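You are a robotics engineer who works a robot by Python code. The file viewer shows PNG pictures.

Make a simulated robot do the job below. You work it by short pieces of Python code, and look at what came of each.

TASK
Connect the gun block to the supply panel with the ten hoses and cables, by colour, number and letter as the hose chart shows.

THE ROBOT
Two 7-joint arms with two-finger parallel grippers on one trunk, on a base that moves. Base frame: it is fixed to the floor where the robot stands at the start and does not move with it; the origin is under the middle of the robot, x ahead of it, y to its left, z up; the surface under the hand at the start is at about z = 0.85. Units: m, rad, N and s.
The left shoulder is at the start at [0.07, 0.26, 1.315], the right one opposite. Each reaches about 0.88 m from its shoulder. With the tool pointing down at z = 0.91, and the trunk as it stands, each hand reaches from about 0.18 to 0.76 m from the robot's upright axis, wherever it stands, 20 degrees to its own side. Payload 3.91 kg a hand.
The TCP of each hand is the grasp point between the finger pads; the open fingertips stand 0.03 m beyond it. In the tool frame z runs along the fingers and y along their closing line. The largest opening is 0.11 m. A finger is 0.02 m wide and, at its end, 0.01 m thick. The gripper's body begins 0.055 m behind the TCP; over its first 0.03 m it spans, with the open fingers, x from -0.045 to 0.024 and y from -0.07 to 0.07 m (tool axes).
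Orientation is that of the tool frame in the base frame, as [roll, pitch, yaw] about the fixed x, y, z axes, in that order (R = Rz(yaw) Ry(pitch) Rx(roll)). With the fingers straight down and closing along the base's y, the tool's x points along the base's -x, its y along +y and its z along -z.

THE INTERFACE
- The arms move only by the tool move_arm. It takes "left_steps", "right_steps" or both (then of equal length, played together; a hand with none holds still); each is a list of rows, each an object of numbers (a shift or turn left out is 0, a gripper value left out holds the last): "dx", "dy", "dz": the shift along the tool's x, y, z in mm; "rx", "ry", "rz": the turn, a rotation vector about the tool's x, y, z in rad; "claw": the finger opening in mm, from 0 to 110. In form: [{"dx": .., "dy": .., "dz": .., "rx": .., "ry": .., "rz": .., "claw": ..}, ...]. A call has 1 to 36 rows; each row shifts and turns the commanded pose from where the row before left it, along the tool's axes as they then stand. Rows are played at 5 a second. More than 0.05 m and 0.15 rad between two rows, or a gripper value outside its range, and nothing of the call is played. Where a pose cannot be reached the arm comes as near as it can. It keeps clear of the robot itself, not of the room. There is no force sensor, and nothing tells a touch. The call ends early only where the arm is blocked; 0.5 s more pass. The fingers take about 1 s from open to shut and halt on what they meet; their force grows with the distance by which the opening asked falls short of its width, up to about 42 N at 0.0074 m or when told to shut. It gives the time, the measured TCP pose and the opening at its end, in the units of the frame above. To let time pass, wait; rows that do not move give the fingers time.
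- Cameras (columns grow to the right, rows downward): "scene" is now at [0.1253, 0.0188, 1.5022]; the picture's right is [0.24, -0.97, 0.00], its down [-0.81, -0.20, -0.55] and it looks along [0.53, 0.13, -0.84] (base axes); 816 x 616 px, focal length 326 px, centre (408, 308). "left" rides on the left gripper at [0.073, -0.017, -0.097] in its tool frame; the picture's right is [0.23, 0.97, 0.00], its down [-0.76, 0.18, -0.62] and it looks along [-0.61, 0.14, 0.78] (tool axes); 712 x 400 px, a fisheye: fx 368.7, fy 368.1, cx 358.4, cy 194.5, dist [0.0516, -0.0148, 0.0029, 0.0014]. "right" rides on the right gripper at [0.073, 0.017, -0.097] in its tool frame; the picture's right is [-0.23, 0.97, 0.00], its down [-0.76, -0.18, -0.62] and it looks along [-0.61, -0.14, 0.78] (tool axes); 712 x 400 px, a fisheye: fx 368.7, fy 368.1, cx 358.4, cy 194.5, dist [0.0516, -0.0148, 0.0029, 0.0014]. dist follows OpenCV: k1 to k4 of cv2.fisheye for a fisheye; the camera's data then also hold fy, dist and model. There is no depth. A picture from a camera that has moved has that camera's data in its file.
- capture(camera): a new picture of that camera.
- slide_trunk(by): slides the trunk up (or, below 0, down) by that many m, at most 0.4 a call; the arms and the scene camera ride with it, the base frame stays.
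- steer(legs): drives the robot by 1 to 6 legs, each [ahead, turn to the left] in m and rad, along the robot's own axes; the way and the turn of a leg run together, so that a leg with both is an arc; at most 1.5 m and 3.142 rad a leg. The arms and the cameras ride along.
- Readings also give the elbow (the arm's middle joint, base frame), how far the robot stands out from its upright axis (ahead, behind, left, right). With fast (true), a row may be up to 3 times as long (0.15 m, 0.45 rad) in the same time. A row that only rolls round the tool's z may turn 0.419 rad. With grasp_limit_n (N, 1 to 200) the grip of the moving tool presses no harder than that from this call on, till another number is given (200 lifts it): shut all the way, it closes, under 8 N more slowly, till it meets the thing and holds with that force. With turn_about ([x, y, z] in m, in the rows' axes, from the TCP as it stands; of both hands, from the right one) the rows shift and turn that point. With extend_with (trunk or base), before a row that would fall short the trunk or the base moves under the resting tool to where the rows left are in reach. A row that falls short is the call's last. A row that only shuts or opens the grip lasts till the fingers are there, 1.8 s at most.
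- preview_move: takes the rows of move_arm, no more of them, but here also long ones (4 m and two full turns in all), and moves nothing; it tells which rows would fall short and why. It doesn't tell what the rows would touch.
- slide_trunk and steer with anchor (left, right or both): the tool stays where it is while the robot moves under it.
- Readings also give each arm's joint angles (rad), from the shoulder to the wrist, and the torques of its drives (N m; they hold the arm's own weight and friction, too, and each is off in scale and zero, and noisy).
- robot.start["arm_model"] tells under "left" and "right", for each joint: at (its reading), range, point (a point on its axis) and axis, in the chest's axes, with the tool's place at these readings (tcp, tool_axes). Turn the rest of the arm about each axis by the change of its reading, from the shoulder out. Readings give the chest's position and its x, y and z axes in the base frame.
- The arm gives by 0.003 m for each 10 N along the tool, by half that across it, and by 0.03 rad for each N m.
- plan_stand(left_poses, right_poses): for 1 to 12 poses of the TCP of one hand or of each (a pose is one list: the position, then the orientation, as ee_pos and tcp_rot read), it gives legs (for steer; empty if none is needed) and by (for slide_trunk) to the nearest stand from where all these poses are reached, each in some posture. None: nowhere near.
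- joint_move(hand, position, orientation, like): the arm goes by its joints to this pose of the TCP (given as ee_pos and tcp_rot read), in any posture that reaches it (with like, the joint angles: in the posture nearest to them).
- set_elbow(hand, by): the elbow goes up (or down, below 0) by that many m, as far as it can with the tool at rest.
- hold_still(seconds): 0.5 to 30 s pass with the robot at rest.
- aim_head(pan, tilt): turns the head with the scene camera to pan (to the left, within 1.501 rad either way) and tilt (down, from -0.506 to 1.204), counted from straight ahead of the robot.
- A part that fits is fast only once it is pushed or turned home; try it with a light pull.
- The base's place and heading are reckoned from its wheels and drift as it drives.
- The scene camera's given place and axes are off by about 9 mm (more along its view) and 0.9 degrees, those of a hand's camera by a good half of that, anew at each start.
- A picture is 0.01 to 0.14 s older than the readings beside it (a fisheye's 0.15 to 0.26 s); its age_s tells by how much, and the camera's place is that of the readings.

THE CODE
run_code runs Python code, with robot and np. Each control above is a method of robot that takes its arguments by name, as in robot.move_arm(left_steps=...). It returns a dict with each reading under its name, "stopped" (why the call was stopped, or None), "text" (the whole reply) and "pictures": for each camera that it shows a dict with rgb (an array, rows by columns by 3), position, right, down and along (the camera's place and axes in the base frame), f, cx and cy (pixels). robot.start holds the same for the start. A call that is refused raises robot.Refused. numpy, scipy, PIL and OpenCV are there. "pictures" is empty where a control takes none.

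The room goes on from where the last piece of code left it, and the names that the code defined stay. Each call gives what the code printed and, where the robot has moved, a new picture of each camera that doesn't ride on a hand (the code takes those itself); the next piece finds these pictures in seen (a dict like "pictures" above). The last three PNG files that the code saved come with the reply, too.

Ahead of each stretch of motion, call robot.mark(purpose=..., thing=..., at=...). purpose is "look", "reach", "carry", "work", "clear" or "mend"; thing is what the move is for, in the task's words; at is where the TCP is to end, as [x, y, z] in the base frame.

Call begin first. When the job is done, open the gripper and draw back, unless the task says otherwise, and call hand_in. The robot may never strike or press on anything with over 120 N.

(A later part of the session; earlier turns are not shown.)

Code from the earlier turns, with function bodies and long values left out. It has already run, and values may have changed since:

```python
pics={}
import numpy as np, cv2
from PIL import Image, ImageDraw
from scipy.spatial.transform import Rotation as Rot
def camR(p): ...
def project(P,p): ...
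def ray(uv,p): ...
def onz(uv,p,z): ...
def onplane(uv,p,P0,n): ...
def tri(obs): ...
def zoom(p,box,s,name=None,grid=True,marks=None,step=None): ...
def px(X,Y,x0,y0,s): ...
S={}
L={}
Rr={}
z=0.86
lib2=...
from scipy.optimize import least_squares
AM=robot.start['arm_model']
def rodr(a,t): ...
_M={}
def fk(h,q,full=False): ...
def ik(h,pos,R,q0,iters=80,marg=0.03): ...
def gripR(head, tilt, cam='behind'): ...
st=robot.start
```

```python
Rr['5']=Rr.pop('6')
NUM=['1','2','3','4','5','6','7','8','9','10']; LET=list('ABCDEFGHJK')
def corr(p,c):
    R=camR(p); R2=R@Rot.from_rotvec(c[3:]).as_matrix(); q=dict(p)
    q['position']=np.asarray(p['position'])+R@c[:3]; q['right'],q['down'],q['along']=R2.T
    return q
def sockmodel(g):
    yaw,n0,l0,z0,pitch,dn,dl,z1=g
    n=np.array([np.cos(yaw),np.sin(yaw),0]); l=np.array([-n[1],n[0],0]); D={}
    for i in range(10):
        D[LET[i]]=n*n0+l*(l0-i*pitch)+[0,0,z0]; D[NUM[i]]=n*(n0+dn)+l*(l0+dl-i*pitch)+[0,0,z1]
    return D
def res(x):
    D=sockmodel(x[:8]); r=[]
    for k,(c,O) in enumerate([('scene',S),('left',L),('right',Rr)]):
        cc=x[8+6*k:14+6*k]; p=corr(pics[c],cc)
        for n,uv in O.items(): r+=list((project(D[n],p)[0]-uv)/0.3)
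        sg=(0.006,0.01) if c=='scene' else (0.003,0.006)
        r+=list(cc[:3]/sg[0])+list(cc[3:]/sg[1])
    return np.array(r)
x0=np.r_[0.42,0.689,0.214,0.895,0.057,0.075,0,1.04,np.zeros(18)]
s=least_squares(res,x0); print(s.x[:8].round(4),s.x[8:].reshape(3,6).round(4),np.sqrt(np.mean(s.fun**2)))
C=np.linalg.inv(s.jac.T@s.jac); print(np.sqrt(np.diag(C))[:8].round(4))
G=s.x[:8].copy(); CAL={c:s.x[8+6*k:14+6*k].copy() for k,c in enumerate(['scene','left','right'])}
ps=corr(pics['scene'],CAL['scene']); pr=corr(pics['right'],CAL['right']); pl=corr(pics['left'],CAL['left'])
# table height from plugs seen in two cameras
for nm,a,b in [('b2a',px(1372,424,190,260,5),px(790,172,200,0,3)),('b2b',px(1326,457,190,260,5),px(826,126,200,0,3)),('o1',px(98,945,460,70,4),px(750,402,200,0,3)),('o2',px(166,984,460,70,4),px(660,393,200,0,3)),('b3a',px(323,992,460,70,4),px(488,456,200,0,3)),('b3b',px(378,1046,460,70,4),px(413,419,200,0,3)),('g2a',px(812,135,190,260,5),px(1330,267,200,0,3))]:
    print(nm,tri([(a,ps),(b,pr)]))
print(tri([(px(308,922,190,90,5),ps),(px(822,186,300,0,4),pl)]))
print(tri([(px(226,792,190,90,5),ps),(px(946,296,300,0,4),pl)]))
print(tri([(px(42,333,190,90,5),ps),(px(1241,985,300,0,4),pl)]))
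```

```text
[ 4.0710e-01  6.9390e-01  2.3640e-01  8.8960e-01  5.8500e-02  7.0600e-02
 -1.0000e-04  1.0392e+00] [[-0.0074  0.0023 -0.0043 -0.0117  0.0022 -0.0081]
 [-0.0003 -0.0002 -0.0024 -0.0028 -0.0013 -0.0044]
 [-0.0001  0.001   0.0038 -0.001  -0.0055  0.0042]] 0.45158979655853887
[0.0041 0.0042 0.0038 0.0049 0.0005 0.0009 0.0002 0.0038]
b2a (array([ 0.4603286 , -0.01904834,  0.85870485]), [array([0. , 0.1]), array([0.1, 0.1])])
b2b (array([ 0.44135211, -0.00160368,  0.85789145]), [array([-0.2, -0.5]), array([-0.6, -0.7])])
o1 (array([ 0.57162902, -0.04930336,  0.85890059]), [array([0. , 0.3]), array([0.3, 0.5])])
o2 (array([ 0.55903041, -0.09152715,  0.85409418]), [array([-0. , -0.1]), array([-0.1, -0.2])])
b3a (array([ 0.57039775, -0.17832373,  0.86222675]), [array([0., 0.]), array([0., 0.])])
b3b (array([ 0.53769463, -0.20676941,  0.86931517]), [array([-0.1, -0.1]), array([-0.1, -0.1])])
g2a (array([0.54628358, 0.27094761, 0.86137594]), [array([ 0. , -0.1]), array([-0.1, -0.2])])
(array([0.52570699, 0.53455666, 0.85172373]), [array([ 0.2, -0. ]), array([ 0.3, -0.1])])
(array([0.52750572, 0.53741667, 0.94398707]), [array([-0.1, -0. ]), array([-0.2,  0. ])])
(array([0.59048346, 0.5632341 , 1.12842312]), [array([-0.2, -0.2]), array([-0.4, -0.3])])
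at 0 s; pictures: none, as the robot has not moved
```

```python
def sb(X,Y): return onz(px(X,Y,190,260,5),ps,0.86)
def rb(X,Y): return onz(px(X,Y,200,0,3),pr,0.86)
PL={ # tip, ferrule end
'b1a':(sb(133,373),sb(236,397)),'b1b':(sb(48,651),sb(186,628)),'r1a':(sb(506,752),sb(483,620)),'r1b':(sb(601,714),sb(581,583)),
'g1a':(sb(927,350),sb(808,367)),'g1b':(sb(937,446),sb(813,463)),'g2a':(sb(762,127),sb(862,148)),'g2b':(sb(732,158),sb(826,193)),
'r2a':(sb(1188,88),sb(1162,163)),'r2b':(sb(1313,118),sb(1277,196)),'b2a':(sb(1419,474),sb(1329,387)),'b2b':(sb(1378,497),sb(1280,418)),
'o1a':(rb(762,343),rb(736,447)),'o1b':(rb(670,333),rb(649,438)),'b3a':(rb(523,414),rb(457,494)),'b3b':(rb(444,370),rb(386,461)),
'y1a':(rb(542,664),rb(465,627)),'y1b':(rb(493,704),rb(417,672)),'r3a':(rb(547,767),rb(462,783)),'r3b':(rb(564,811),rb(484,826))}
yaw=G[0]; nv=np.array([np.cos(yaw),np.sin(yaw),0]); lv=np.array([-nv[1],nv[0],0])
PP={}
for k,(t,f) in PL.items():
    d=t-f; c=(t+f)/2; hd=np.arctan2(d[1],d[0]); PP[k]=(c,hd)
    print(k,c.round(3),'n,l',round(c@nv,3),round(c@lv,3),'len',np.linalg.norm(d).round(4),'head rel',round(np.degrees((hd-yaw+np.pi)%(2*np.pi)-np.pi)))
def plen(pts): return sum(np.linalg.norm(pts[i+1]-pts[i]) for i in range(len(pts)-1))
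H={'b1':[sb(*a) for a in [(236,397),(335,425),(455,440),(562,447),(700,442),(750,455),(767,490),(745,535),(690,558),(480,590),(186,628)]],
'r1':[sb(*a) for a in [(483,620),(455,440),(435,320),(419,240),(435,190),(480,170),(520,195),(550,290),(562,447),(581,583)]],
'g1':[sb(*a) for a in [(808,367),(560,400),(400,406),(320,428),(280,465),(277,500),(310,527),(460,518),(765,468),(813,463)]],
'g2':[sb(*a) for a in [(862,148),(985,183),(1150,232),(1250,280),(1290,310),(1293,350),(1255,376),(1190,365),(1100,315),(826,193)]],
'r2':[sb(*a) for a in [(1162,163),(1115,305),(1060,445),(1030,555),(1032,615),(1075,642),(1125,620),(1160,555),(1205,370),(1277,196)]],
'b2':[sb(*a) for a in [(1329,387),(1160,230),(1040,120),(990,100),(948,115),(942,150),(985,207),(1115,305),(1280,418)]],
'o1':[rb(*a) for a in [(736,447),(705,575),(670,710),(650,745),(615,752),(585,735),(582,700),(615,570),(649,438)]],
'b3':[rb(*a) for a in [(457,494),(385,585),(290,720),(250,738),(210,725),(205,690),(280,595),(386,461)]],
'y1':[rb(*a) for a in [(465,627),(320,535),(170,430),(110,408),(75,422),(68,455),(110,503),(280,595),(417,672)]],
'r3':[rb(*a) for a in [(462,783),(300,803),(190,825),(158,843),(170,866),(220,871),(330,852),(484,826)]]}
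for k,v in H.items(): print(k,round(plen(v),3))
import matplotlib
```

```text
b1a [0.347 0.494 0.86 ] n,l 0.514 0.316 len 0.0504 head rel 67
b1b [0.237 0.458 0.86 ] n,l 0.399 0.326 len 0.0534 head rel 91
r1a [0.258 0.302 0.86 ] n,l 0.357 0.175 len 0.0567 head rel -169
r1b [0.282 0.271 0.86 ] n,l 0.366 0.138 len 0.0568 head rel -172
g1a [0.436 0.205 0.86 ] n,l 0.481 0.016 len 0.0534 head rel -89
g1b [0.392 0.187 0.86 ] n,l 0.434 0.017 len 0.0537 head rel -90
g2a [0.545 0.271 0.86 ] n,l 0.608 0.033 len 0.0515 head rel 67
g2b [0.52  0.279 0.86 ] n,l 0.588 0.05 len 0.0515 head rel 58
r2a [0.597 0.101 0.86 ] n,l 0.589 -0.144 len 0.0481 head rel -26
r2b [0.594 0.04  0.86 ] n,l 0.561 -0.198 len 0.051 head rel -33
b2a [ 0.457 -0.02   0.86 ] n,l 0.412 -0.199 len 0.055 head rel -149
b2b [ 0.439 -0.003  0.86 ] n,l 0.402 -0.177 len 0.0544 head rel -142
o1a [ 0.567 -0.05   0.86 ] n,l 0.501 -0.27 len 0.0571 head rel 138
o1b [ 0.553 -0.092  0.86 ] n,l 0.471 -0.303 len 0.0565 head rel 138
b3a [ 0.571 -0.178  0.86 ] n,l 0.454 -0.39 len 0.0557 head rel 108
b3b [ 0.542 -0.208  0.86 ] n,l 0.415 -0.405 len 0.0577 head rel 113
y1a [ 0.694 -0.198  0.86 ] n,l 0.559 -0.457 len 0.0511 head rel 21
y1b [ 0.719 -0.232  0.86 ] n,l 0.568 -0.498 len 0.0501 head rel 23
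r3a [ 0.799 -0.222  0.86 ] n,l 0.646 -0.52 len 0.0544 head rel 69
r3b [ 0.843 -0.219  0.86 ] n,l 0.688 -0.535 len 0.0534 head rel 69
b1 0.5
r1 0.477
g1 0.483
g2 0.491
r2 0.503
b2 0.483
o1 0.466
b3 0.47
y1 0.492
r3 0.475
Traceback (most recent call last):
  File "code7", line 27, in <module>
    import matplotlib
ModuleNotFoundError: No module named 'matplotlib'
at 0 s; pictures: none, as the robot has not moved
```

```python
import time
rng=np.random.default_rng(0)
def allik(h,pos,R,n=25,marg=0.05):
    m=_M[h]; out=[]
    for i in range(n):
        q0=rng.uniform(m['rng'][:,0],m['rng'][:,1]); q,e=ik(h,pos,R,q0,iters=50,marg=marg)
        if e<1e-3: out.append(q)
    return out
np.set_printoptions(linewidth=200,suppress=True,precision=3)
t=time.time()
for cz in [1.314,1.2]:
  for h,l in [('left',0.236),('left',-0.1),('right',0.0),('right',-0.29)]:
    for nm,n,z in [('blk',0.66,0.913),('pan',0.73,1.063)]:
        sol=allik(h,np.array([n,l,z-cz]),gripR(0,np.radians(28)),n=14)
        print(cz,h,l,nm,len(sol))
        for q in sorted(sol,key=lambda q:q[2])[::3]: print('    ',q.round(2),'elbow',fk(h,q,True)[3][3].round(2))
print(time.time()-t)
```

```text
1.314 left 0.236 blk 1
     [ 0.68 -0.35  0.29  1.32  1.19 -1.15 -1.4 ] elbow [ 0.32  0.14 -0.26]
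1.314 left 0.236 pan 5
     [ 1.91  0.26 -2.48  1.3  -0.62  0.08  2.72] elbow [0.43 0.34 0.1 ]
     [ 0.98 -0.08 -0.25  1.08  1.36 -1.62 -1.11] elbow [ 0.4   0.22 -0.18]
1.314 left -0.1 blk 4
     [ 1.16 -0.35 -1.26  0.49 -0.86 -0.83  1.94] elbow [ 0.39  0.1  -0.13]
     [ 1.16 -0.35 -1.26  0.49 -0.86 -0.83  1.94] elbow [ 0.39  0.1  -0.13]
1.314 left -0.1 pan 0
1.314 right 0.0 blk 6
     [ 1.37 -0.09 -1.85  0.98 -1.   -0.45  2.6 ] elbow [ 0.44 -0.2  -0.08]
     [ 0.66 -0.21 -0.63  1.14  0.35 -1.39  0.31] elbow [ 0.31 -0.16 -0.27]
1.314 right 0.0 pan 7
     [ 1.5  -0.17 -1.36  0.59 -1.22 -0.53  2.17] elbow [ 0.44 -0.17 -0.02]
     [ 1.   -0.35 -0.46  0.9   0.7  -1.5  -0.12] elbow [ 0.38 -0.12 -0.17]
     [ 0.99 -0.25 -0.42  1.   -0.19 -1.55  0.67] elbow [ 0.39 -0.16 -0.18]
1.314 right -0.29 blk 9
     [ 1.38  0.61 -1.84  1.4  -0.81 -0.43  2.27] elbow [ 0.39 -0.45 -0.07]
     [ 0.5  -0.04  0.06  1.46  0.39 -1.46 -0.44] elbow [ 0.28 -0.25 -0.32]
     [ 0.74 -0.32  0.47  1.31  1.19 -1.14 -1.57] elbow [ 0.34 -0.15 -0.25]
1.314 right -0.29 pan 5
     [ 1.31  0.48 -0.98  1.08 -1.37 -0.65  1.9 ] elbow [ 0.41 -0.41 -0.07]
     [ 0.98  0.08  0.27  1.1  -1.33 -1.63  1.06] elbow [ 0.4  -0.3  -0.19]
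1.2 left 0.236 blk 6
     [ 1.73  0.49 -2.05  1.58 -0.93 -0.29  2.63] elbow [0.41 0.41 0.04]
     [ 0.75  0.15 -0.54  1.53  1.18 -1.85 -0.66] elbow [ 0.34  0.3  -0.26]
1.2 left 0.236 pan 4
     [ 2.    0.34 -2.15  1.26 -0.98  0.12  2.54] elbow [0.41 0.36 0.14]
     [ 1.03 -0.08  0.16  1.35 -0.46 -1.91  0.35] elbow [ 0.41  0.23 -0.17]
1.2 left -0.1 blk 2
     [ 0.89 -0.35 -0.68  1.04 -0.01 -1.57  0.76] elbow [ 0.36  0.11 -0.2 ]
1.2 left -0.1 pan 0
1.2 right 0.0 blk 8
     [ 1.53 -0.04 -1.68  1.13 -1.26 -0.44  2.7 ] elbow [ 0.45 -0.21 -0.02]
     [ 0.79 -0.19 -0.67  1.33  0.4  -1.69  0.29] elbow [ 0.35 -0.17 -0.24]
     [ 0.82 -0.23 -0.34  1.25 -0.87 -1.69  1.27] elbow [ 0.36 -0.17 -0.23]
1.2 right 0.0 pan 6
     [ 1.81 -0.22 -1.8   0.61 -1.27  0.    2.43] elbow [ 0.42 -0.15  0.08]
     [ 1.14 -0.3  -0.37  1.04  0.01 -1.75  0.46] elbow [ 0.41 -0.14 -0.12]
1.2 right -0.29 blk 3
     [ 1.57  0.66 -1.75  1.55 -1.07 -0.37  2.4 ] elbow [ 0.39 -0.47 -0.01]
1.2 right -0.29 pan 3
     [ 1.73  0.5  -1.51  1.13 -1.35 -0.21  2.17] elbow [ 0.41 -0.41  0.06]
7.703753232955933
at 0 s; pictures: none, as the robot has not moved
```

```python
t=time.time()
def rel(k):
    c,hd=PP[k]; return np.array([c@nv,c@lv]),hd-yaw
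for k in PP:
    (n,l),hd=rel(k); line=f"{k} n{n:.2f} l{l:.2f} hd{np.degrees((hd+np.pi)%(2*np.pi)-np.pi):5.0f}: "
    for h in (['left'] if l>0.1 else ['right'] if l<-0.25 else ['left','right']):
        for cz in [1.41,1.30,1.18]:
            sol=allik(h,np.array([n,l,0.884-cz]),gripR(hd,np.radians(26)),n=12)
            hi=[q for q in sol if q[2]<-1.0]; lo=[q for q in sol if q[2]>=-1.0]
            line+=f"| {h[0]}{cz} hi{len(hi)}"+(f"({np.median([q[6] for q in hi]):.1f})" if hi else "")+f" lo{len(lo)}"+(f"({np.median([q[6] for q in lo]):.1f})" if lo else "")+" "
    print(line)
print(time.time()-t)
```

```text
b1a n0.51 l0.32 hd   67: | l1.41 hi0 lo2(1.1) | l1.3 hi1(-2.1) lo3(1.6) | l1.18 hi0 lo0 
b1b n0.40 l0.33 hd   91: | l1.41 hi3(1.6) lo2(2.3) | l1.3 hi2(-1.5) lo0 | l1.18 hi4(-1.4) lo0 
r1a n0.36 l0.18 hd -169: | l1.41 hi0 lo0 | l1.3 hi3(-0.1) lo0 | l1.18 hi3(0.2) lo0 
r1b n0.37 l0.14 hd -172: | l1.41 hi2(-0.2) lo0 | l1.3 hi1(0.2) lo0 | l1.18 hi3(0.2) lo0 
g1a n0.48 l0.02 hd  -89: | l1.41 hi3(1.3) lo0 | l1.3 hi3(1.2) lo4(-1.7) | l1.18 hi6(1.5) lo0 | r1.41 hi1(1.9) lo2(2.6) | r1.3 hi0 lo0 | r1.18 hi0 lo0 
g1b n0.43 l0.02 hd  -90: | l1.41 hi4(1.0) lo1(0.4) | l1.3 hi3(1.3) lo1(-1.6) | l1.18 hi1(1.6) lo0 | r1.41 hi2(1.9) lo2(2.8) | r1.3 hi0 lo0 | r1.18 hi0 lo0 
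g2a n0.61 l0.03 hd   67: | l1.41 hi0 lo5(1.9) | l1.3 hi0 lo3(1.6) | l1.18 hi0 lo0 | r1.41 hi1(1.5) lo3(0.1) | r1.3 hi2(1.9) lo1(-0.3) | r1.18 hi3(1.9) lo0 
g2b n0.59 l0.05 hd   58: | l1.41 hi1(2.7) lo4(1.0) | l1.3 hi3(-2.4) lo2(2.7) | l1.18 hi1(-2.1) lo0 | r1.41 hi4(1.7) lo1(-0.6) | r1.3 hi2(1.6) lo2(-0.1) | r1.18 hi5(1.8) lo1(-1.3) 
r2a n0.59 l-0.14 hd  -26: | l1.41 hi4(1.0) lo0 | l1.3 hi1(2.4) lo2(0.5) | l1.18 hi2(2.7) lo0 | r1.41 hi2(-0.1) lo3(1.6) | r1.3 hi2(-1.4) lo2(1.9) | r1.18 hi1(-2.6) lo0 
r2b n0.56 l-0.20 hd  -33: | l1.41 hi0 lo0 | l1.3 hi0 lo0 | l1.18 hi0 lo0 | r1.41 hi1(-2.7) lo7(0.4) | r1.3 hi2(-1.1) lo1(0.8) | r1.18 hi3(-2.5) lo0 
b2a n0.41 l-0.20 hd -149: | l1.41 hi0 lo0 | l1.3 hi0 lo0 | l1.18 hi0 lo0 | r1.41 hi0 lo0 | r1.3 hi1(-0.8) lo0 | r1.18 hi1(-0.7) lo0 
b2b n0.40 l-0.18 hd -142: | l1.41 hi0 lo0 | l1.3 hi2(0.4) lo0 | l1.18 hi4(0.9) lo0 | r1.41 hi1(-0.8) lo0 | r1.3 hi0 lo0 | r1.18 hi2(-0.6) lo0 
o1a n0.50 l-0.27 hd  138: | r1.41 hi3(-0.4) lo1(1.3) | r1.3 hi1(-0.0) lo1(1.3) | r1.18 hi3(0.1) lo0 
o1b n0.47 l-0.30 hd  138: | r1.41 hi4(-0.2) lo0 | r1.3 hi3(-0.1) lo1(1.0) | r1.18 hi1(0.2) lo3(1.0) 
b3a n0.45 l-0.39 hd  108: | r1.41 hi2(0.3) lo3(-0.3) | r1.3 hi3(0.1) lo2(1.2) | r1.18 hi0 lo5(1.1) 
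b3b n0.42 l-0.41 hd  113: | r1.41 hi1(0.1) lo1(-0.3) | r1.3 hi3(-0.0) lo4(1.0) | r1.18 hi3(0.2) lo7(0.6) 
y1a n0.56 l-0.46 hd   21: | r1.41 hi1(1.4) lo5(-1.4) | r1.3 hi2(1.5) lo6(0.1) | r1.18 hi1(1.6) lo5(1.9) 
y1b n0.57 l-0.50 hd   23: | r1.41 hi0 lo9(-2.1) | r1.3 hi2(1.4) lo2(1.8) | r1.18 hi1(1.6) lo8(1.6) 
r3a n0.65 l-0.52 hd   69: | r1.41 hi0 lo0 | r1.3 hi2(1.0) lo4(-2.0) | r1.18 hi4(0.4) lo0 
r3b n0.69 l-0.53 hd   69: | r1.41 hi0 lo0 | r1.3 hi0 lo0 | r1.18 hi0 lo0 
32.387101888656616
at 0 s; pictures: none, as the robot has not moved
```

```python
help(robot.preview_move) if False else None
pics0=dict(pics)
robot.mark(purpose='reach',thing='orange cable',at=[0.386,0.022,1.223])
r=robot.steer(legs=[[0,0.405]])
print(r['text'])
r=robot.aim_head(pan=-0.08,tilt=0.95)
print(r['text'])
pics1={}
for c in ['scene','left','right']:
    pics1[c]=robot.capture(camera=c)['pictures'][c]
Image.fromarray(pics1['left']['rgb']).resize((712*2,800),Image.LANCZOS).save('l.png')
Image.fromarray(pics1['right']['rgb']).resize((712*2,800),Image.LANCZOS).save('r.png')
```

```text
clock: 1.8
left_ee_pos: [0.3523, 0.5248, 1.1997]
left_tcp_rot: [3.139, 0.0, -2.74]
left_grip_width: 0.11
left_joint angles: [2.15, 0.71, -2.026, 1.698, -1.461, 0.417, 2.48]
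left_joint torques: [23.59, -3.23, 5.31, -2.47, -0.67, 0.07, -0.19]
left_elbow: [0.1174, 0.5744, 1.4716]
right_ee_pos: [0.3865, 0.0173, 1.2214]
right_tcp_rot: [3.139, 0.002, -2.742]
right_grip_width: 0.1099
right_joint angles: [2.107, 0.396, -1.527, 2.34, -1.386, 0.525, -2.707]
right_joint torques: [10.88, 0.74, 5.3, -4.08, 0.13, -0.09, 0.02]
right_elbow: [0.4952, -0.2015, 1.5024]
trunk travel left (down, up): [-0.825, 0.115]
robot x, y, heading: [-0.0037, -0.0001, 0.404]
stands out: [0.584, 0.284, 0.565, 0.446]
chest position: [0.0014, -0.0017, 1.315]
chest axes: [[0.9206, 0.3904, -0.0003], [-0.3904, 0.9206, 0.0013], [0.0008, -0.001, 1.0]]
head pan, tilt: [0.244, 0.99]
clock: 3.0
left_ee_pos: [0.3519, 0.5255, 1.1997]
left_tcp_rot: [3.141, 0.0, -2.74]
left_grip_width: 0.11
left_joint angles: [2.15, 0.712, -2.026, 1.698, -1.461, 0.417, 2.48]
left_joint torques: [23.0, -3.18, 5.49, -2.34, -0.56, 0.04, -0.18]
left_elbow: [0.1174, 0.5744, 1.4716]
right_ee_pos: [0.3874, 0.0185, 1.2217]
right_tcp_rot: [3.14, 0.002, -2.742]
right_grip_width: 0.1099
right_joint angles: [2.107, 0.396, -1.527, 2.34, -1.386, 0.525, -2.707]
right_joint torques: [11.2, 0.69, 5.33, -4.63, 0.1, -0.09, -0.04]
right_elbow: [0.4952, -0.2015, 1.5024]
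trunk travel left (down, up): [-0.825, 0.115]
robot x, y, heading: [-0.0038, -0.0001, 0.404]
stands out: [0.583, 0.284, 0.567, 0.444]
chest position: [0.001, -0.0001, 1.3141]
chest axes: [[0.9208, 0.3901, -0.0002], [-0.3901, 0.9208, 0.0001], [0.0002, 0.0, 1.0]]
head pan, tilt: [-0.079, 0.951]
at 3 s; pictures: scene, l.png, r.png
```

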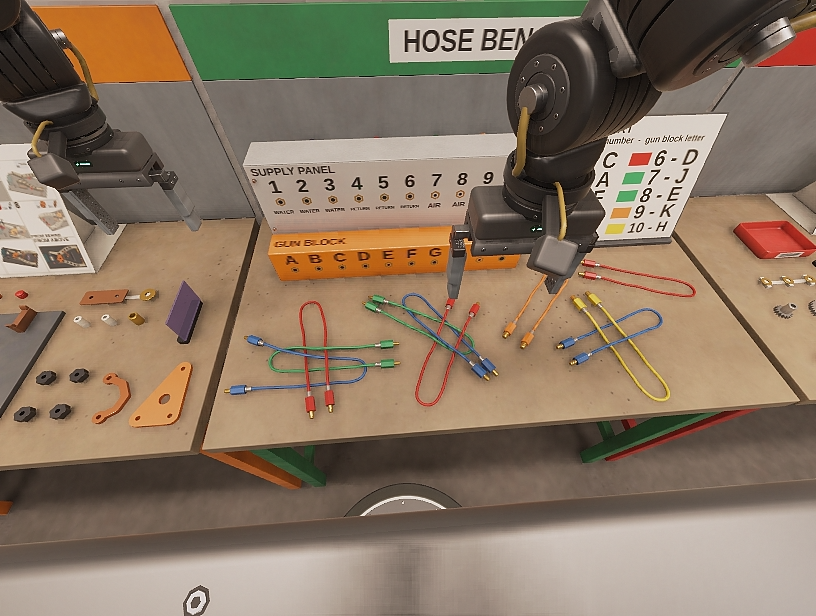

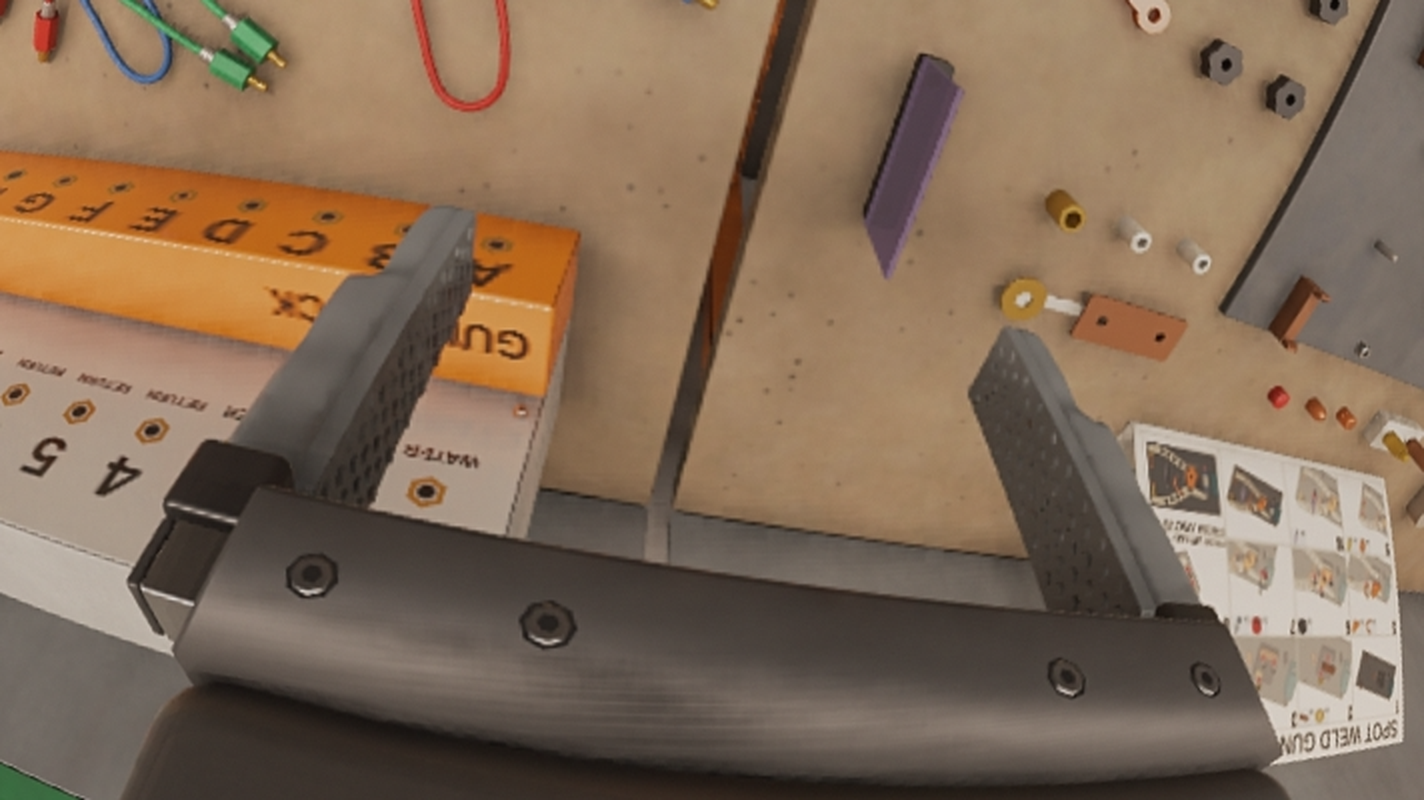

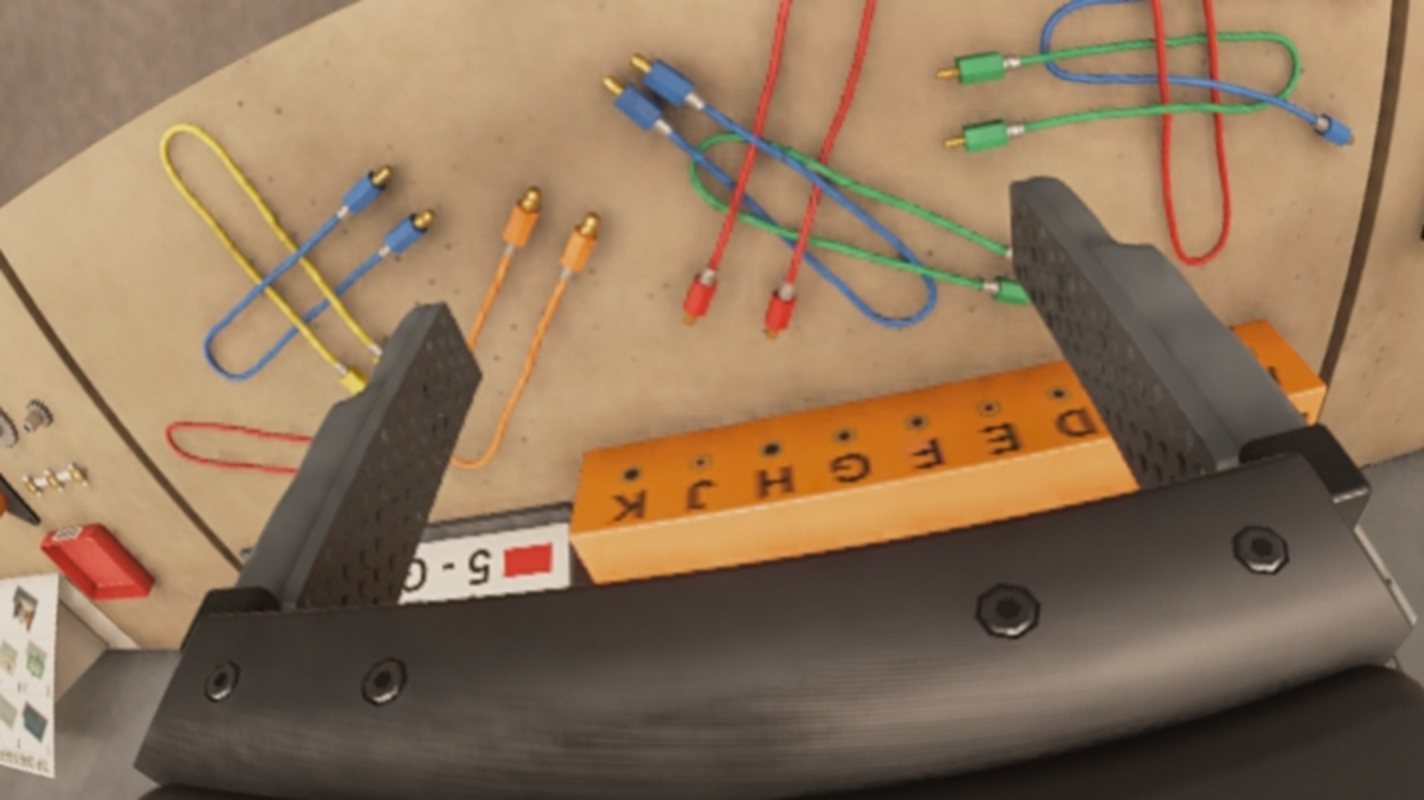

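```python
lib3 = r'''
from scipy.ndimage import map_coordinates, label as ndlabel
UP=np.array([0,0,1.])
def rect(p,P0,u,v,half,res):
    g=np.arange(-half,half+1e-9,res); U,V=np.meshgrid(g,g)
    P=P0+U[...,None]*u+V[...,None]*v; uv=project(P.reshape(-1,3),p)
    im=np.stack([map_coordinates(p['rgb'][...,c].astype(float),[uv[:,1],uv[:,0]],order=1,cval=np.nan) for c in range(3)],-1).reshape(U.shape+(3,))
    return im,U,V
def findsock(p,P0,l,half=0.011):
    # dark disc centre on the socket's face; returns pixel, and quality
    P=P0.copy()
    for it in range(3):
        im,U,V=rect(p,P,l,UP,half,0.0003)
        if np.isnan(im).any(): return None
        g=im[...,0]
        rr=np.hypot(U,V); bg=np.median(g[rr>0.007]); mn=np.percentile(g[rr<(0.009 if it==0 else 0.005)],2)
        if mn>0.8*bg: return None
        w=np.clip((bg*0.85+mn*0.15-g)/(bg-mn),0,0.6)*(rr<(0.010 if it==0 else 0.0075))
        lab,nl=ndlabel(w>0.15)
        if nl==0: return None
        k=1+np.argmax([w[lab==i].sum() for i in range(1,nl+1)])
        m=cv2.dilate((lab==k).astype(np.uint8),np.ones((7,7),np.uint8))>0; w=w*m
        cu,cv_=(w*U).sum()/w.sum(),(w*V).sum()/w.sum(); P=P+cu*l+cv_*UP
    su=np.sqrt((w*(U-cu)**2).sum()/w.sum()); sv=np.sqrt((w*(V-cv_)**2).sum()/w.sum())
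    return project(P,p)[0],P,(4*su,4*sv,mn/bg)
def se2(p,b):
    R=rodr(UP,b[2]); q=dict(p); q['position']=R@np.asarray(p['position'])+[b[0],b[1],0]
    for k in('right','down','along'): q[k]=R@np.asarray(p[k])
    return q
'''
open('lib3.py','w').write(lib3); exec(lib3)
D=sockmodel(G)
def detect(p,cam,names,D,verbose=True):
    pc=corr(p,CAL[cam]); O={}
    for n in names:
        f=findsock(pc,D[n],lv)
        if f is None: 
            if verbose: print(n,'none')
            continue
        O[n]=f[0]
        if verbose: print(cam,n,f[0].round(1),'off l,z',round((f[1]-D[n])@lv*1000,1),round((f[1]-D[n])[2]*1000,1),np.round(np.array(f[2])*[1000,1000,1],2))
    return O
OBS=[]
OBS.append(dict(cam='scene',p=pics0['scene'],stand=0,O=detect(pics0['scene'],'scene',NUM+LET,D,0)))
OBS.append(dict(cam='left',p=pics0['left'],stand=0,O=detect(pics0['left'],'left',list(L),D,0)))
OBS.append(dict(cam='right',p=pics0['right'],stand=0,O=detect(pics0['right'],'right',[k for k in Rr if k!='F'],D,0)))
print([len(o['O']) for o in OBS])
OBS.append(dict(cam='scene',p=pics1['scene'],stand=1,O=detect(pics1['scene'],'scene',NUM[:8]+LET[:7]+['J','K'],D)))
OBS.append(dict(cam='left',p=pics1['left'],stand=1,O=detect(pics1['left'],'left',['1','4','5','6','A','C','D','E','F','G','H'],D)))
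OBS.append(dict(cam='right',p=pics1['right'],stand=1,O=detect(pics1['right'],'right',list('DEFGHJK'),D)))
```

```text
[20, 15, 6]
scene 1 [280.1 201.7] off l,z 0.1 -1.3 [9.22 9.46 0.14]
scene 2 [306.4 200.5] off l,z -0.1 -1.1 [8.98 9.44 0.16]
scene 3 [332.5 199.3] off l,z -0.2 -1.1 [9.11 9.34 0.2 ]
scene 4 [358.4 198.2] off l,z -0.4 -1.1 [9.31 8.81 0.2 ]
scene 5 [384.  197.1] off l,z -0.4 -1.1 [9.22 8.85 0.18]
scene 6 [409.5 196. ] off l,z -0.5 -1.3 [9.42 8.84 0.19]
scene 7 [434.8 194.8] off l,z -0.7 -1.1 [6.42 6.68 0.11]
scene 8 [459.9 193.7] off l,z -0.9 -1.1 [6.64 6.35 0.13]
scene A [294.7 269.6] off l,z 0.3 -1.4 [10.29  9.7   0.27]
scene B [318.3 268.3] off l,z 0.1 -1.6 [ 9.7  10.47  0.25]
scene C [341.7 266.9] off l,z 0.0 -1.1 [ 9.66 11.09  0.27]
scene D [365.  265.6] off l,z -0.3 -1.0 [ 9.31 10.22  0.28]
scene E [388.2 264.4] off l,z -0.5 -1.3 [6.8  7.99 0.32]
scene F [411.1 263.2] off l,z -0.5 -1.4 [ 9.57 10.84  0.26]
scene G [433.9 261.9] off l,z -0.8 -1.2 [ 9.55 11.16  0.26]
scene J [479.  259.5] off l,z -1.0 -1.4 [7.03 8.06 0.35]
scene K [501.3 258.1] off l,z -1.1 -0.9 [12.95 13.08  0.27]
left 1 [212.6 245.3] off l,z -1.1 -1.4 [9.57 9.59 0.24]
left 4 [ 75.6 214.7] off l,z -1.6 -1.8 [9.7  9.55 0.25]
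left 5 [ 39.1 205.3] off l,z -1.9 -1.9 [9.85 9.64 0.3 ]
6 none
left A [247.9 121.9] off l,z -1.0 -1.9 [10.12 11.7   0.39]
left C [163.6 107.8] off l,z -1.6 -2.7 [10.61 11.37  0.41]
left D [125.7 102.3] off l,z -1.5 -2.2 [11.17 11.9   0.43]
left E [91.2 97.3] off l,z -1.8 -2.6 [ 8.97 10.12  0.55]
left F [60.  93.4] off l,z -1.6 -2.3 [11.51 11.62  0.49]
left G [32.  89.9] off l,z -1.9 -2.6 [11.72 11.16  0.57]
H none
right D [528.8 196.4] off l,z -0.2 -0.5 [11.11 11.38  0.4 ]
right E [494.  203.3] off l,z -0.5 -0.5 [7.99 9.7  0.52]
right F [458.1 210.5] off l,z -0.7 -0.1 [10.72 12.64  0.4 ]
right G [421.6 217.5] off l,z -1.1 0.2 [10.51 12.26  0.39]
right H [385.3 224.2] off l,z -1.2 0.3 [13.09 13.24  0.31]
right J [349.7 230.6] off l,z -1.3 0.5 [ 7.94 10.28  0.6 ]
right K [315.3 236.8] off l,z -1.4 1.0 [13.07 13.19  0.33]
at 3 s; pictures: none, as the robot has not moved
```

```python
lib4 = r'''
from scipy.sparse import lil_matrix
CAMS=['scene','left','right']
BA=dict(x=None)
STANDS={1:np.zeros(3),0:np.zeros(3)}
def picpose(o):
    p=corr(o['p'],CAL[o['cam']])
    if 'd' in o: p=corr(p,o['d'])
    return se2(p,STANDS[o['stand']])
def bundle(verbose=True,sp=0.0007,sr=0.0015):
    global G,D,nv,lv,yaw
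    sts=[s for s in STANDS if s!=1]
    x0=np.r_[G,np.concatenate([CAL[c] for c in CAMS]),np.concatenate([STANDS[s] for s in sts]),np.concatenate([o.get('d',np.zeros(6)) for o in OBS])]
    i1=26; i2=i1+3*len(sts)
    def parts(x):
        Dm=sockmodel(x[:8]); out=[]
        for k,c in enumerate(CAMS):
            cc=x[8+6*k:14+6*k]; sg=(0.006,0.01) if c=='scene' else (0.003,0.006)
            out.append((np.r_[cc[:3]/sg[0],cc[3:]/sg[1]],range(8+6*k,14+6*k)))
        for j,s in enumerate(sts): out.append((x[i1+3*j:i1+3*j+3]/[0.005,0.005,0.01],range(i1+3*j,i1+3*j+3)))
        for j,o in enumerate(OBS):
            k=CAMS.index(o['cam']); d=x[i2+6*j:i2+6*j+6]
            p=corr(corr(o['p'],x[8+6*k:14+6*k]),d); idx=list(range(14+6*k-6,14+6*k))+list(range(8))+list(range(i2+6*j,i2+6*j+6))
            if o['stand']!=1:
                a=i1+3*sts.index(o['stand']); p=se2(p,x[a:a+3]); idx+=list(range(a,a+3))
            ns=list(o['O']); e=(project(np.array([Dm[n] for n in ns]),p)-np.array([o['O'][n] for n in ns])).ravel()/o.get('sg',0.2)
            out.append((np.r_[e,d[:3]/sp,d[3:]/sr],idx))
        return out
    pr_=parts(x0); m=sum(len(a) for a,b in pr_); SP=lil_matrix((m,len(x0)),dtype=int); i=0
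    for a,b in pr_:
        for c in b: SP[i:i+len(a),c]=1
        i+=len(a)
    f=lambda x:np.concatenate([a for a,b in parts(x)])
    from scipy.optimize._numdiff import approx_derivative
    x=x0.copy()
    for it in range(6):
        r=f(x); J=approx_derivative(f,x,method='2-point',abs_step=1e-7,sparsity=SP).toarray()
        w=1/np.sqrt(np.maximum(1,np.abs(r)/2.5))
        dx=np.linalg.lstsq(J*w[:,None],-r*w,rcond=None)[0]; x+=dx
        if np.abs(dx).max()<1e-6: break
    sd=np.sqrt(np.diag(np.linalg.inv(J.T@J)))
    G=x[:8].copy(); D=sockmodel(G); yaw=G[0]; nv=np.array([np.cos(yaw),np.sin(yaw),0]); lv=np.array([-nv[1],nv[0],0])
    for k,c in enumerate(CAMS): CAL[c]=x[8+6*k:14+6*k].copy()
    for j,s in enumerate(sts): STANDS[s]=x[i1+3*j:i1+3*j+3].copy()
    for j,o in enumerate(OBS): o['d']=x[i2+6*j:i2+6*j+6].copy()
    if verbose:
        print('G',(G*1000).round(1),'\n sd',(sd[:8]*1000).round(1))
        for k,c in enumerate(CAMS): print(c,(CAL[c]*1000).round(1),'sd',(sd[8+6*k:14+6*k]*1000).round(1))
        print('stands',{s:(STANDS[s]*1000).round(1) for s in sts})
        pr_=parts(x)[3+len(sts):]
        for o,(a,b) in list(zip(OBS,pr_))[-verbose if verbose>1 else 0:]: print(o['cam'],len(o['O']),'rms px',np.sqrt(np.mean((a[:-6]*o.get('sg',0.2))**2)).round(2),'d',(o['d']*1000).round(1))
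def rpy2R(r): return Rot.from_euler('xyz',r).as_matrix()
def R2rpy(R): return Rot.from_matrix(R).as_euler('xyz')
def meas(r,h): return np.array(r[h+'_ee_pos']),rpy2R(r[h+'_tcp_rot'])
def torows(p,R,poses):
    rows=[]
    for P,Q,c in poses:
        d=R.T@(P-p)*1000; w=Rot.from_matrix(R.T@Q).as_rotvec()
        row=dict(dx=float(d[0]),dy=float(d[1]),dz=float(d[2]),rx=float(w[0]),ry=float(w[1]),rz=float(w[2]))
        if c is not None: row['claw']=float(c)
        rows.append(row); p,R=P,Q
    return rows
def W(n,l,z): return nv*n+lv*l+UP*z
def NL(P): return np.array([P@nv,P@lv,P[2]])
def wrap(a): return (a+np.pi)%(2*np.pi)-np.pi
'''
open('lib4.py','w').write(lib4); exec(lib4)
bundle()
st1=r
def lin(a,b,n): return [np.array(a)+(np.array(b)-np.array(a))*(i+1)/n for i in range(n)]
def prev(h,ways,n=10,show=True):
    p,R=meas(st1,h); poses=[]
    for a,b in zip(ways[:-1],ways[1:]):
        for s in lin(a,b,n): poses.append((W(*s[:3]),gripR(yaw+np.radians(s[3]),np.radians(s[4])),None))
    out=robot.preview_move(**{h+'_steps':torows(p,R,poses)})
    if show: print(out['text'])
    return out
print(NL(meas(st1,'right')[0]),NL(meas(st1,'left')[0]))
o=prev('right',[(0.364,-0.135,1.222,0,0),(0.5,-0.27,0.885,138,28),(0.62,-0.29,0.95,0,28),(0.666,-0.29,0.913,0,28)])
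print(o.keys())
o=prev('right',[(0.364,-0.135,1.222,0,0),(0.5,-0.27,0.885,138-360,28),(0.62,-0.29,0.95,0,28),(0.666,-0.29,0.913,0,28)])
```

```text
G [ 408.5  691.3  233.8  891.6   58.3   70.6    0.  1040.4] 
 sd [3.8 3.9 2.8 4.2 0.5 0.7 0.1 3.3]
scene [ -7.9   1.2  -3.7 -12.2   2.9  -8.6] sd [2.7 3.2 2.8 4.2 2.8 3.2]
left [-0.6  0.3 -3.1  0.1 -2.4 -5.6] sd [2.5 2.4 2.3 3.6 2.6 3. ]
right [-0.5  0.6  4.5 -0.7 -3.5  5. ] sd [2.5 2.3 2.1 3.4 3.3 3.1]
stands {0: array([-0.1, -1.4,  0.9])}
scene 20 rms px 0.04 d [-0.1 -0.  -0.  -0.1 -0.1  0.1]
left 15 rms px 0.1 d [-0.1 -0.1  0.1  0.1  0.4  0.3]
right 6 rms px 0.05 d [-0.   0.   0.  -0.1 -0.  -0.2]
scene 17 rms px 0.05 d [ 0.   0.  -0.  -0.1  0.2 -0.3]
left 9 rms px 0.06 d [ 0.1  0.1 -0.2 -0.  -0.6 -0.6]
right 7 rms px 0.05 d [-0.   0.   0.2  0.1 -0.2  0.5]
[ 0.363 -0.137  1.222] [0.532 0.342 1.2  ]
right hand would fall short: row 2, 3, 4, 5, 6, 7, 8, 9, 10, 11, 12, 13, 14, 15, 16, 17, 18, 19, 20, 21, 22, 23, 24, 25, 26, 27, 28, 29, 30 (row 2: joint 5, 7 at its end (1 is at the shoulder); short by 0.033 m and 0.209 rad; another posture of the arm reaches the last pose; with extend_with the robot looks for a place from which the rows are in reach)
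dict_keys(['stopped', 'text', 'right hand would fall short', 'pictures'])
right hand would fall short: row 20, 21, 22, 23, 24, 25, 26, 27, 28, 29, 30 (row 20: joint 3, 7 at its end (1 is at the shoulder); short by 0.014 m and 0.401 rad; another posture of the arm reaches the last pose; with extend_with the robot looks for a place from which the rows are in reach)
at 3 s; pictures: scene
```

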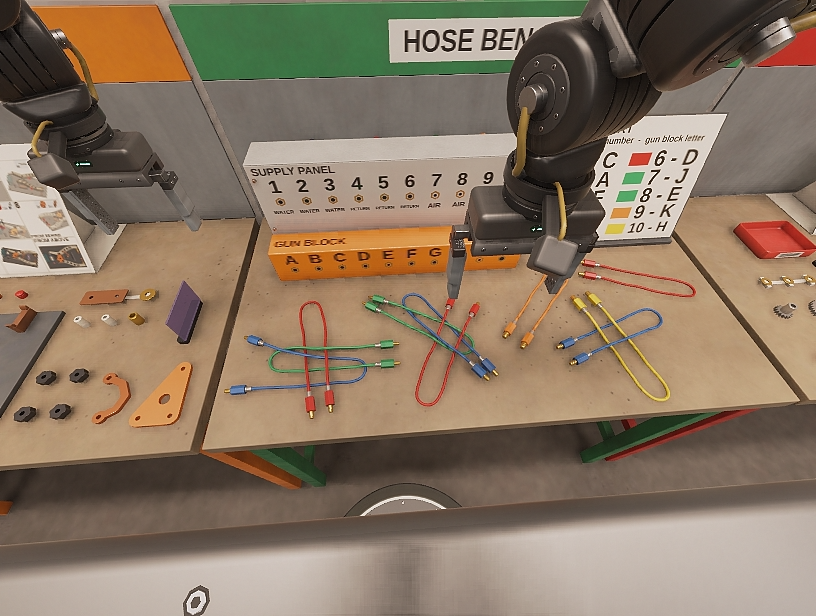

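```python
s0=(0.364,-0.135,1.222,0,0)
def t(h,ways,n=None):
    o=prev(h,ways,n=n or 36//(len(ways)-1),show=False); s=o['text']; i=s.find('(')
    print(h,ways[1:],'\n   ->',s[:60] if i<0 else s[i:i+230], '' if i<0 else 'n rows %d'%(s[:i].count(',')+1))
t('right',[s0,(0.5,-0.27,0.885,138-360,28),(0.62,-0.29,0.95,-360,28),(0.666,-0.29,0.913,-360,28)])
t('right',[s0,(0.5,-0.27,0.885,138-360,28),(0.62,-0.232,1.06,-360,28),(0.74,-0.232,1.063,-360,28)])
t('right',[s0,(0.45,-0.39,0.885,108-360,28),(0.62,-0.056,0.95,-360,28),(0.666,-0.056,0.913,-360,28)])
t('right',[s0,(0.5,-0.39,1.0,108-360,28),(0.646,-0.52,0.885,69-360,28),(0.62,-0.115,0.95,-360,28),(0.666,-0.115,0.913,-360,28)])
t('right',[s0,(0.5,-0.39,1.0,108-360,28),(0.688,-0.535,0.885,69-360,28)])
t('right',[s0,(0.5,-0.39,1.0,108-360,28),(0.56,-0.2,0.885,-33-360,28),(0.666,0.061,0.913,-360,28)])
t('right',[s0,(0.5,-0.39,1.0,108-360,28),(0.608,0.033,0.885,67-360,28),(0.666,-0.232,0.913,-360,28)])
t('right',[s0,(0.402,-0.177,0.885,-142,28),(0.62,0.0,0.95,-360,28),(0.666,0.119,0.913,-360,28)])
l0=(0.532,0.342,1.2,0,0)
t('left',[l0,(0.514,0.316,0.885,67,28),(0.62,0.236,0.95,0,28),(0.666,0.236,0.913,0,28)])
t('left',[l0,(0.514,0.316,0.885,67-360,28),(0.62,0.236,0.95,0,28),(0.666,0.236,0.913,0,28)])
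t('left',[l0,(0.399,0.326,0.885,91-360,28),(0.62,0.236,0.95,0,28),(0.666,0.236,0.913,0,28)])
t('left',[l0,(0.357,0.175,0.885,-169,28),(0.62,0.178,0.95,0,28),(0.666,0.178,0.913,0,28)])
t('left',[l0,(0.481,0.016,0.885,-89,28),(0.62,0.0,0.95,0,28),(0.666,0.0,0.913,0,28)])
t('left',[l0,(0.402,-0.177,0.885,-142,28),(0.62,0.119,0.95,0,28),(0.666,0.119,0.913,0,28)])
t('left',[l0,(0.589,-0.144,0.885,-26,28),(0.62,0.06,0.95,0,28),(0.666,0.06,0.913,0,28)])
t('left',[l0,(0.62,0.236,1.063,0,28),(0.74,0.236,1.063,0,28),(0.74,0.06,1.063,0,28),(0.74,-0.06,1.063,0,28)])
```

```text
right [(0.5, -0.27, 0.885, -222, 28), (0.62, -0.29, 0.95, -360, 28), (0.666, -0.29, 0.913, -360, 28)] 
   -> every row is in reach 
right [(0.5, -0.27, 0.885, -222, 28), (0.62, -0.232, 1.06, -360, 28), (0.74, -0.232, 1.063, -360, 28)] 
   -> every row is in reach 
right [(0.45, -0.39, 0.885, -252, 28), (0.62, -0.056, 0.95, -360, 28), (0.666, -0.056, 0.913, -360, 28)] 
   -> every row is in reach 
right [(0.5, -0.39, 1.0, -252, 28), (0.646, -0.52, 0.885, -291, 28), (0.62, -0.115, 0.95, -360, 28), (0.666, -0.115, 0.913, -360, 28)] 
   -> (row 18: the arm is stretched; short by 0.007 m and 0.017 rad; another posture of the arm reaches the last pose; with extend_with the robot looks for a place from which the rows are in reach) n rows 1
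right [(0.5, -0.39, 1.0, -252, 28), (0.688, -0.535, 0.885, -291, 28)] 
   -> (row 33: the arm is stretched; short by 0.013 m and 0.035 rad; the last pose is in reach with the trunk moved by -0.2 m; with extend_with the robot looks for a place from which the rows are in reach) n rows 4
right [(0.5, -0.39, 1.0, -252, 28), (0.56, -0.2, 0.885, -393, 28), (0.666, 0.061, 0.913, -360, 28)] 
   -> (row 24: joint 5, 7 at its end (1 is at the shoulder); short by 0.021 m and 0.227 rad; another posture of the arm reaches the last pose; with extend_with the robot looks for a place from which the rows are in reach) n rows 4
right [(0.5, -0.39, 1.0, -252, 28), (0.608, 0.033, 0.885, -293, 28), (0.666, -0.232, 0.913, -360, 28)] 
   -> every row is in reach 
right [(0.402, -0.177, 0.885, -142, 28), (0.62, 0.0, 0.95, -360, 28), (0.666, 0.119, 0.913, -360, 28)] 
   -> (row 35: the arm would meet the robot's body; short by 0.004 m and 0.0 rad; the last pose is in reach with the trunk moved by -0.15 m; with extend_with the robot looks for a place from which the rows are in reach) n rows 2
left [(0.514, 0.316, 0.885, 67, 28), (0.62, 0.236, 0.95, 0, 28), (0.666, 0.236, 0.913, 0, 28)] 
   -> (row 4: joint 5, 7 at its end (1 is at the shoulder); short by 0.008 m and 0.035 rad; another posture of the arm reaches the last pose; with extend_with the robot looks for a place from which the rows are in reach) n rows 9
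left [(0.514, 0.316, 0.885, -293, 28), (0.62, 0.236, 0.95, 0, 28), (0.666, 0.236, 0.913, 0, 28)] 
   -> every row is in reach 
left [(0.399, 0.326, 0.885, -269, 28), (0.62, 0.236, 0.95, 0, 28), (0.666, 0.236, 0.913, 0, 28)] 
   -> every row is in reach 
left [(0.357, 0.175, 0.885, -169, 28), (0.62, 0.178, 0.95, 0, 28), (0.666, 0.178, 0.913, 0, 28)] 
   -> every row is in reach 
left [(0.481, 0.016, 0.885, -89, 28), (0.62, 0.0, 0.95, 0, 28), (0.666, 0.0, 0.913, 0, 28)] 
   -> every row is in reach 
left [(0.402, -0.177, 0.885, -142, 28), (0.62, 0.119, 0.95, 0, 28), (0.666, 0.119, 0.913, 0, 28)] 
   -> every row is in reach 
left [(0.589, -0.144, 0.885, -26, 28), (0.62, 0.06, 0.95, 0, 28), (0.666, 0.06, 0.913, 0, 28)] 
   -> every row is in reach 
left [(0.62, 0.236, 1.063, 0, 28), (0.74, 0.236, 1.063, 0, 28), (0.74, 0.06, 1.063, 0, 28), (0.74, -0.06, 1.063, 0, 28)] 
   -> (row 35: joint 2 at its end (1 is at the shoulder); short by 0.006 m and 0.0 rad; another posture of the arm reaches the last pose; with extend_with the robot looks for a place from which the rows are in reach) n rows 2
at 3 s; pictures: scene
```

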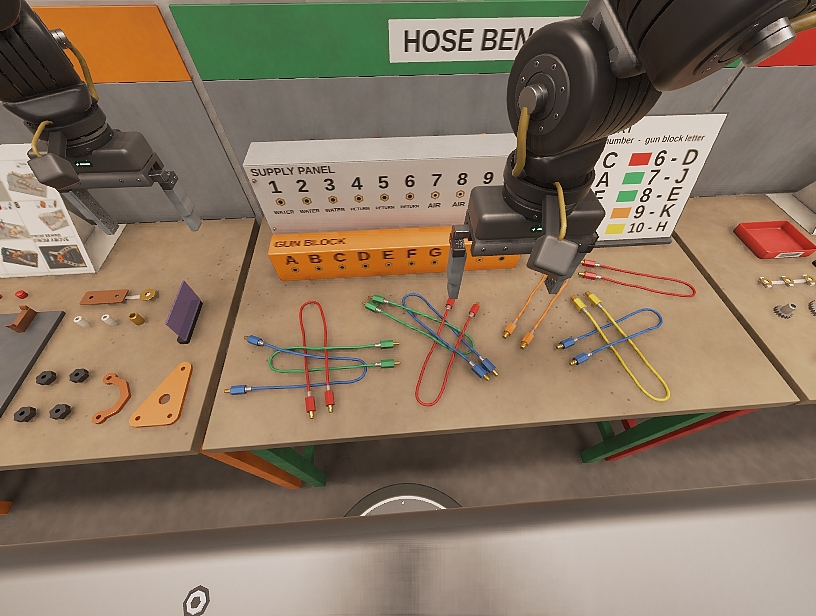

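```python
def camtool(h):
    # nominal camera in tool frame, as a picture dict
    sg=-1 if h=='left' else 1
    p=pics0[h]; Rt=np.array([[-1,0,0],[0,1,0],[0,0,-1.]])
    q={k:p[k] for k in('f','fy','cx','cy','dist','model')}
    q['position']=np.array([0.073,0.017*sg,-0.097])
    al=np.array([-0.6065,-0.142*sg,0.7822]); ri=np.array([-0.228*sg,0.9737,0]); q['along']=al/np.linalg.norm(al); q['right']=ri/np.linalg.norm(ri); q['down']=np.cross(q['along'],q['right'])
    return q
ims=[]
for h in ['right','left']:
    ct=corr(camtool(h),CAL[h])
    for sy in(-1,1):
        pts=np.array([[x,sy*y,z] for x in(-.01,.01) for y in(.055,.065) for z in(0.03,)]+[[x,sy*.055,0] for x in(-.01,.01)])
        uv=project(pts,ct); c=uv[:4].mean(0).astype(int); print(h,sy,uv.round(1).tolist())
        ims.append(zoom(pics1[h],(c[0]-45,c[1]-30,c[0]+45,c[1]+70),8,marks=uv))
im=Image.new('RGB',(1440,1600))
for i,a in enumerate(ims): im.paste(a,((i%2)*720,(i//2)*800))
im.save('a.png')
zoom(pics1['scene'],(430,170,610,310),8,'b.png')
zoom(pics1['scene'],(10,100,220,240),7,'c.png')
```

```text
right -1 [[242.8, 186.4], [223.1, 190.7], [223.4, 148.5], [203.0, 153.9], [224.2, 235.1], [198.9, 194.5]]
right 1 [[500.8, 135.2], [524.0, 131.1], [499.2, 89.6], [524.1, 85.6], [527.6, 179.8], [529.8, 128.3]]
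left -1 [[227.1, 139.0], [204.7, 134.9], [229.2, 95.8], [205.2, 91.8], [203.2, 181.7], [202.2, 133.3]]
left 1 [[473.2, 187.9], [492.1, 191.9], [491.6, 151.8], [511.2, 156.9], [490.5, 234.2], [514.1, 195.7]]
at 3 s; pictures: a.png, b.png, c.png
```

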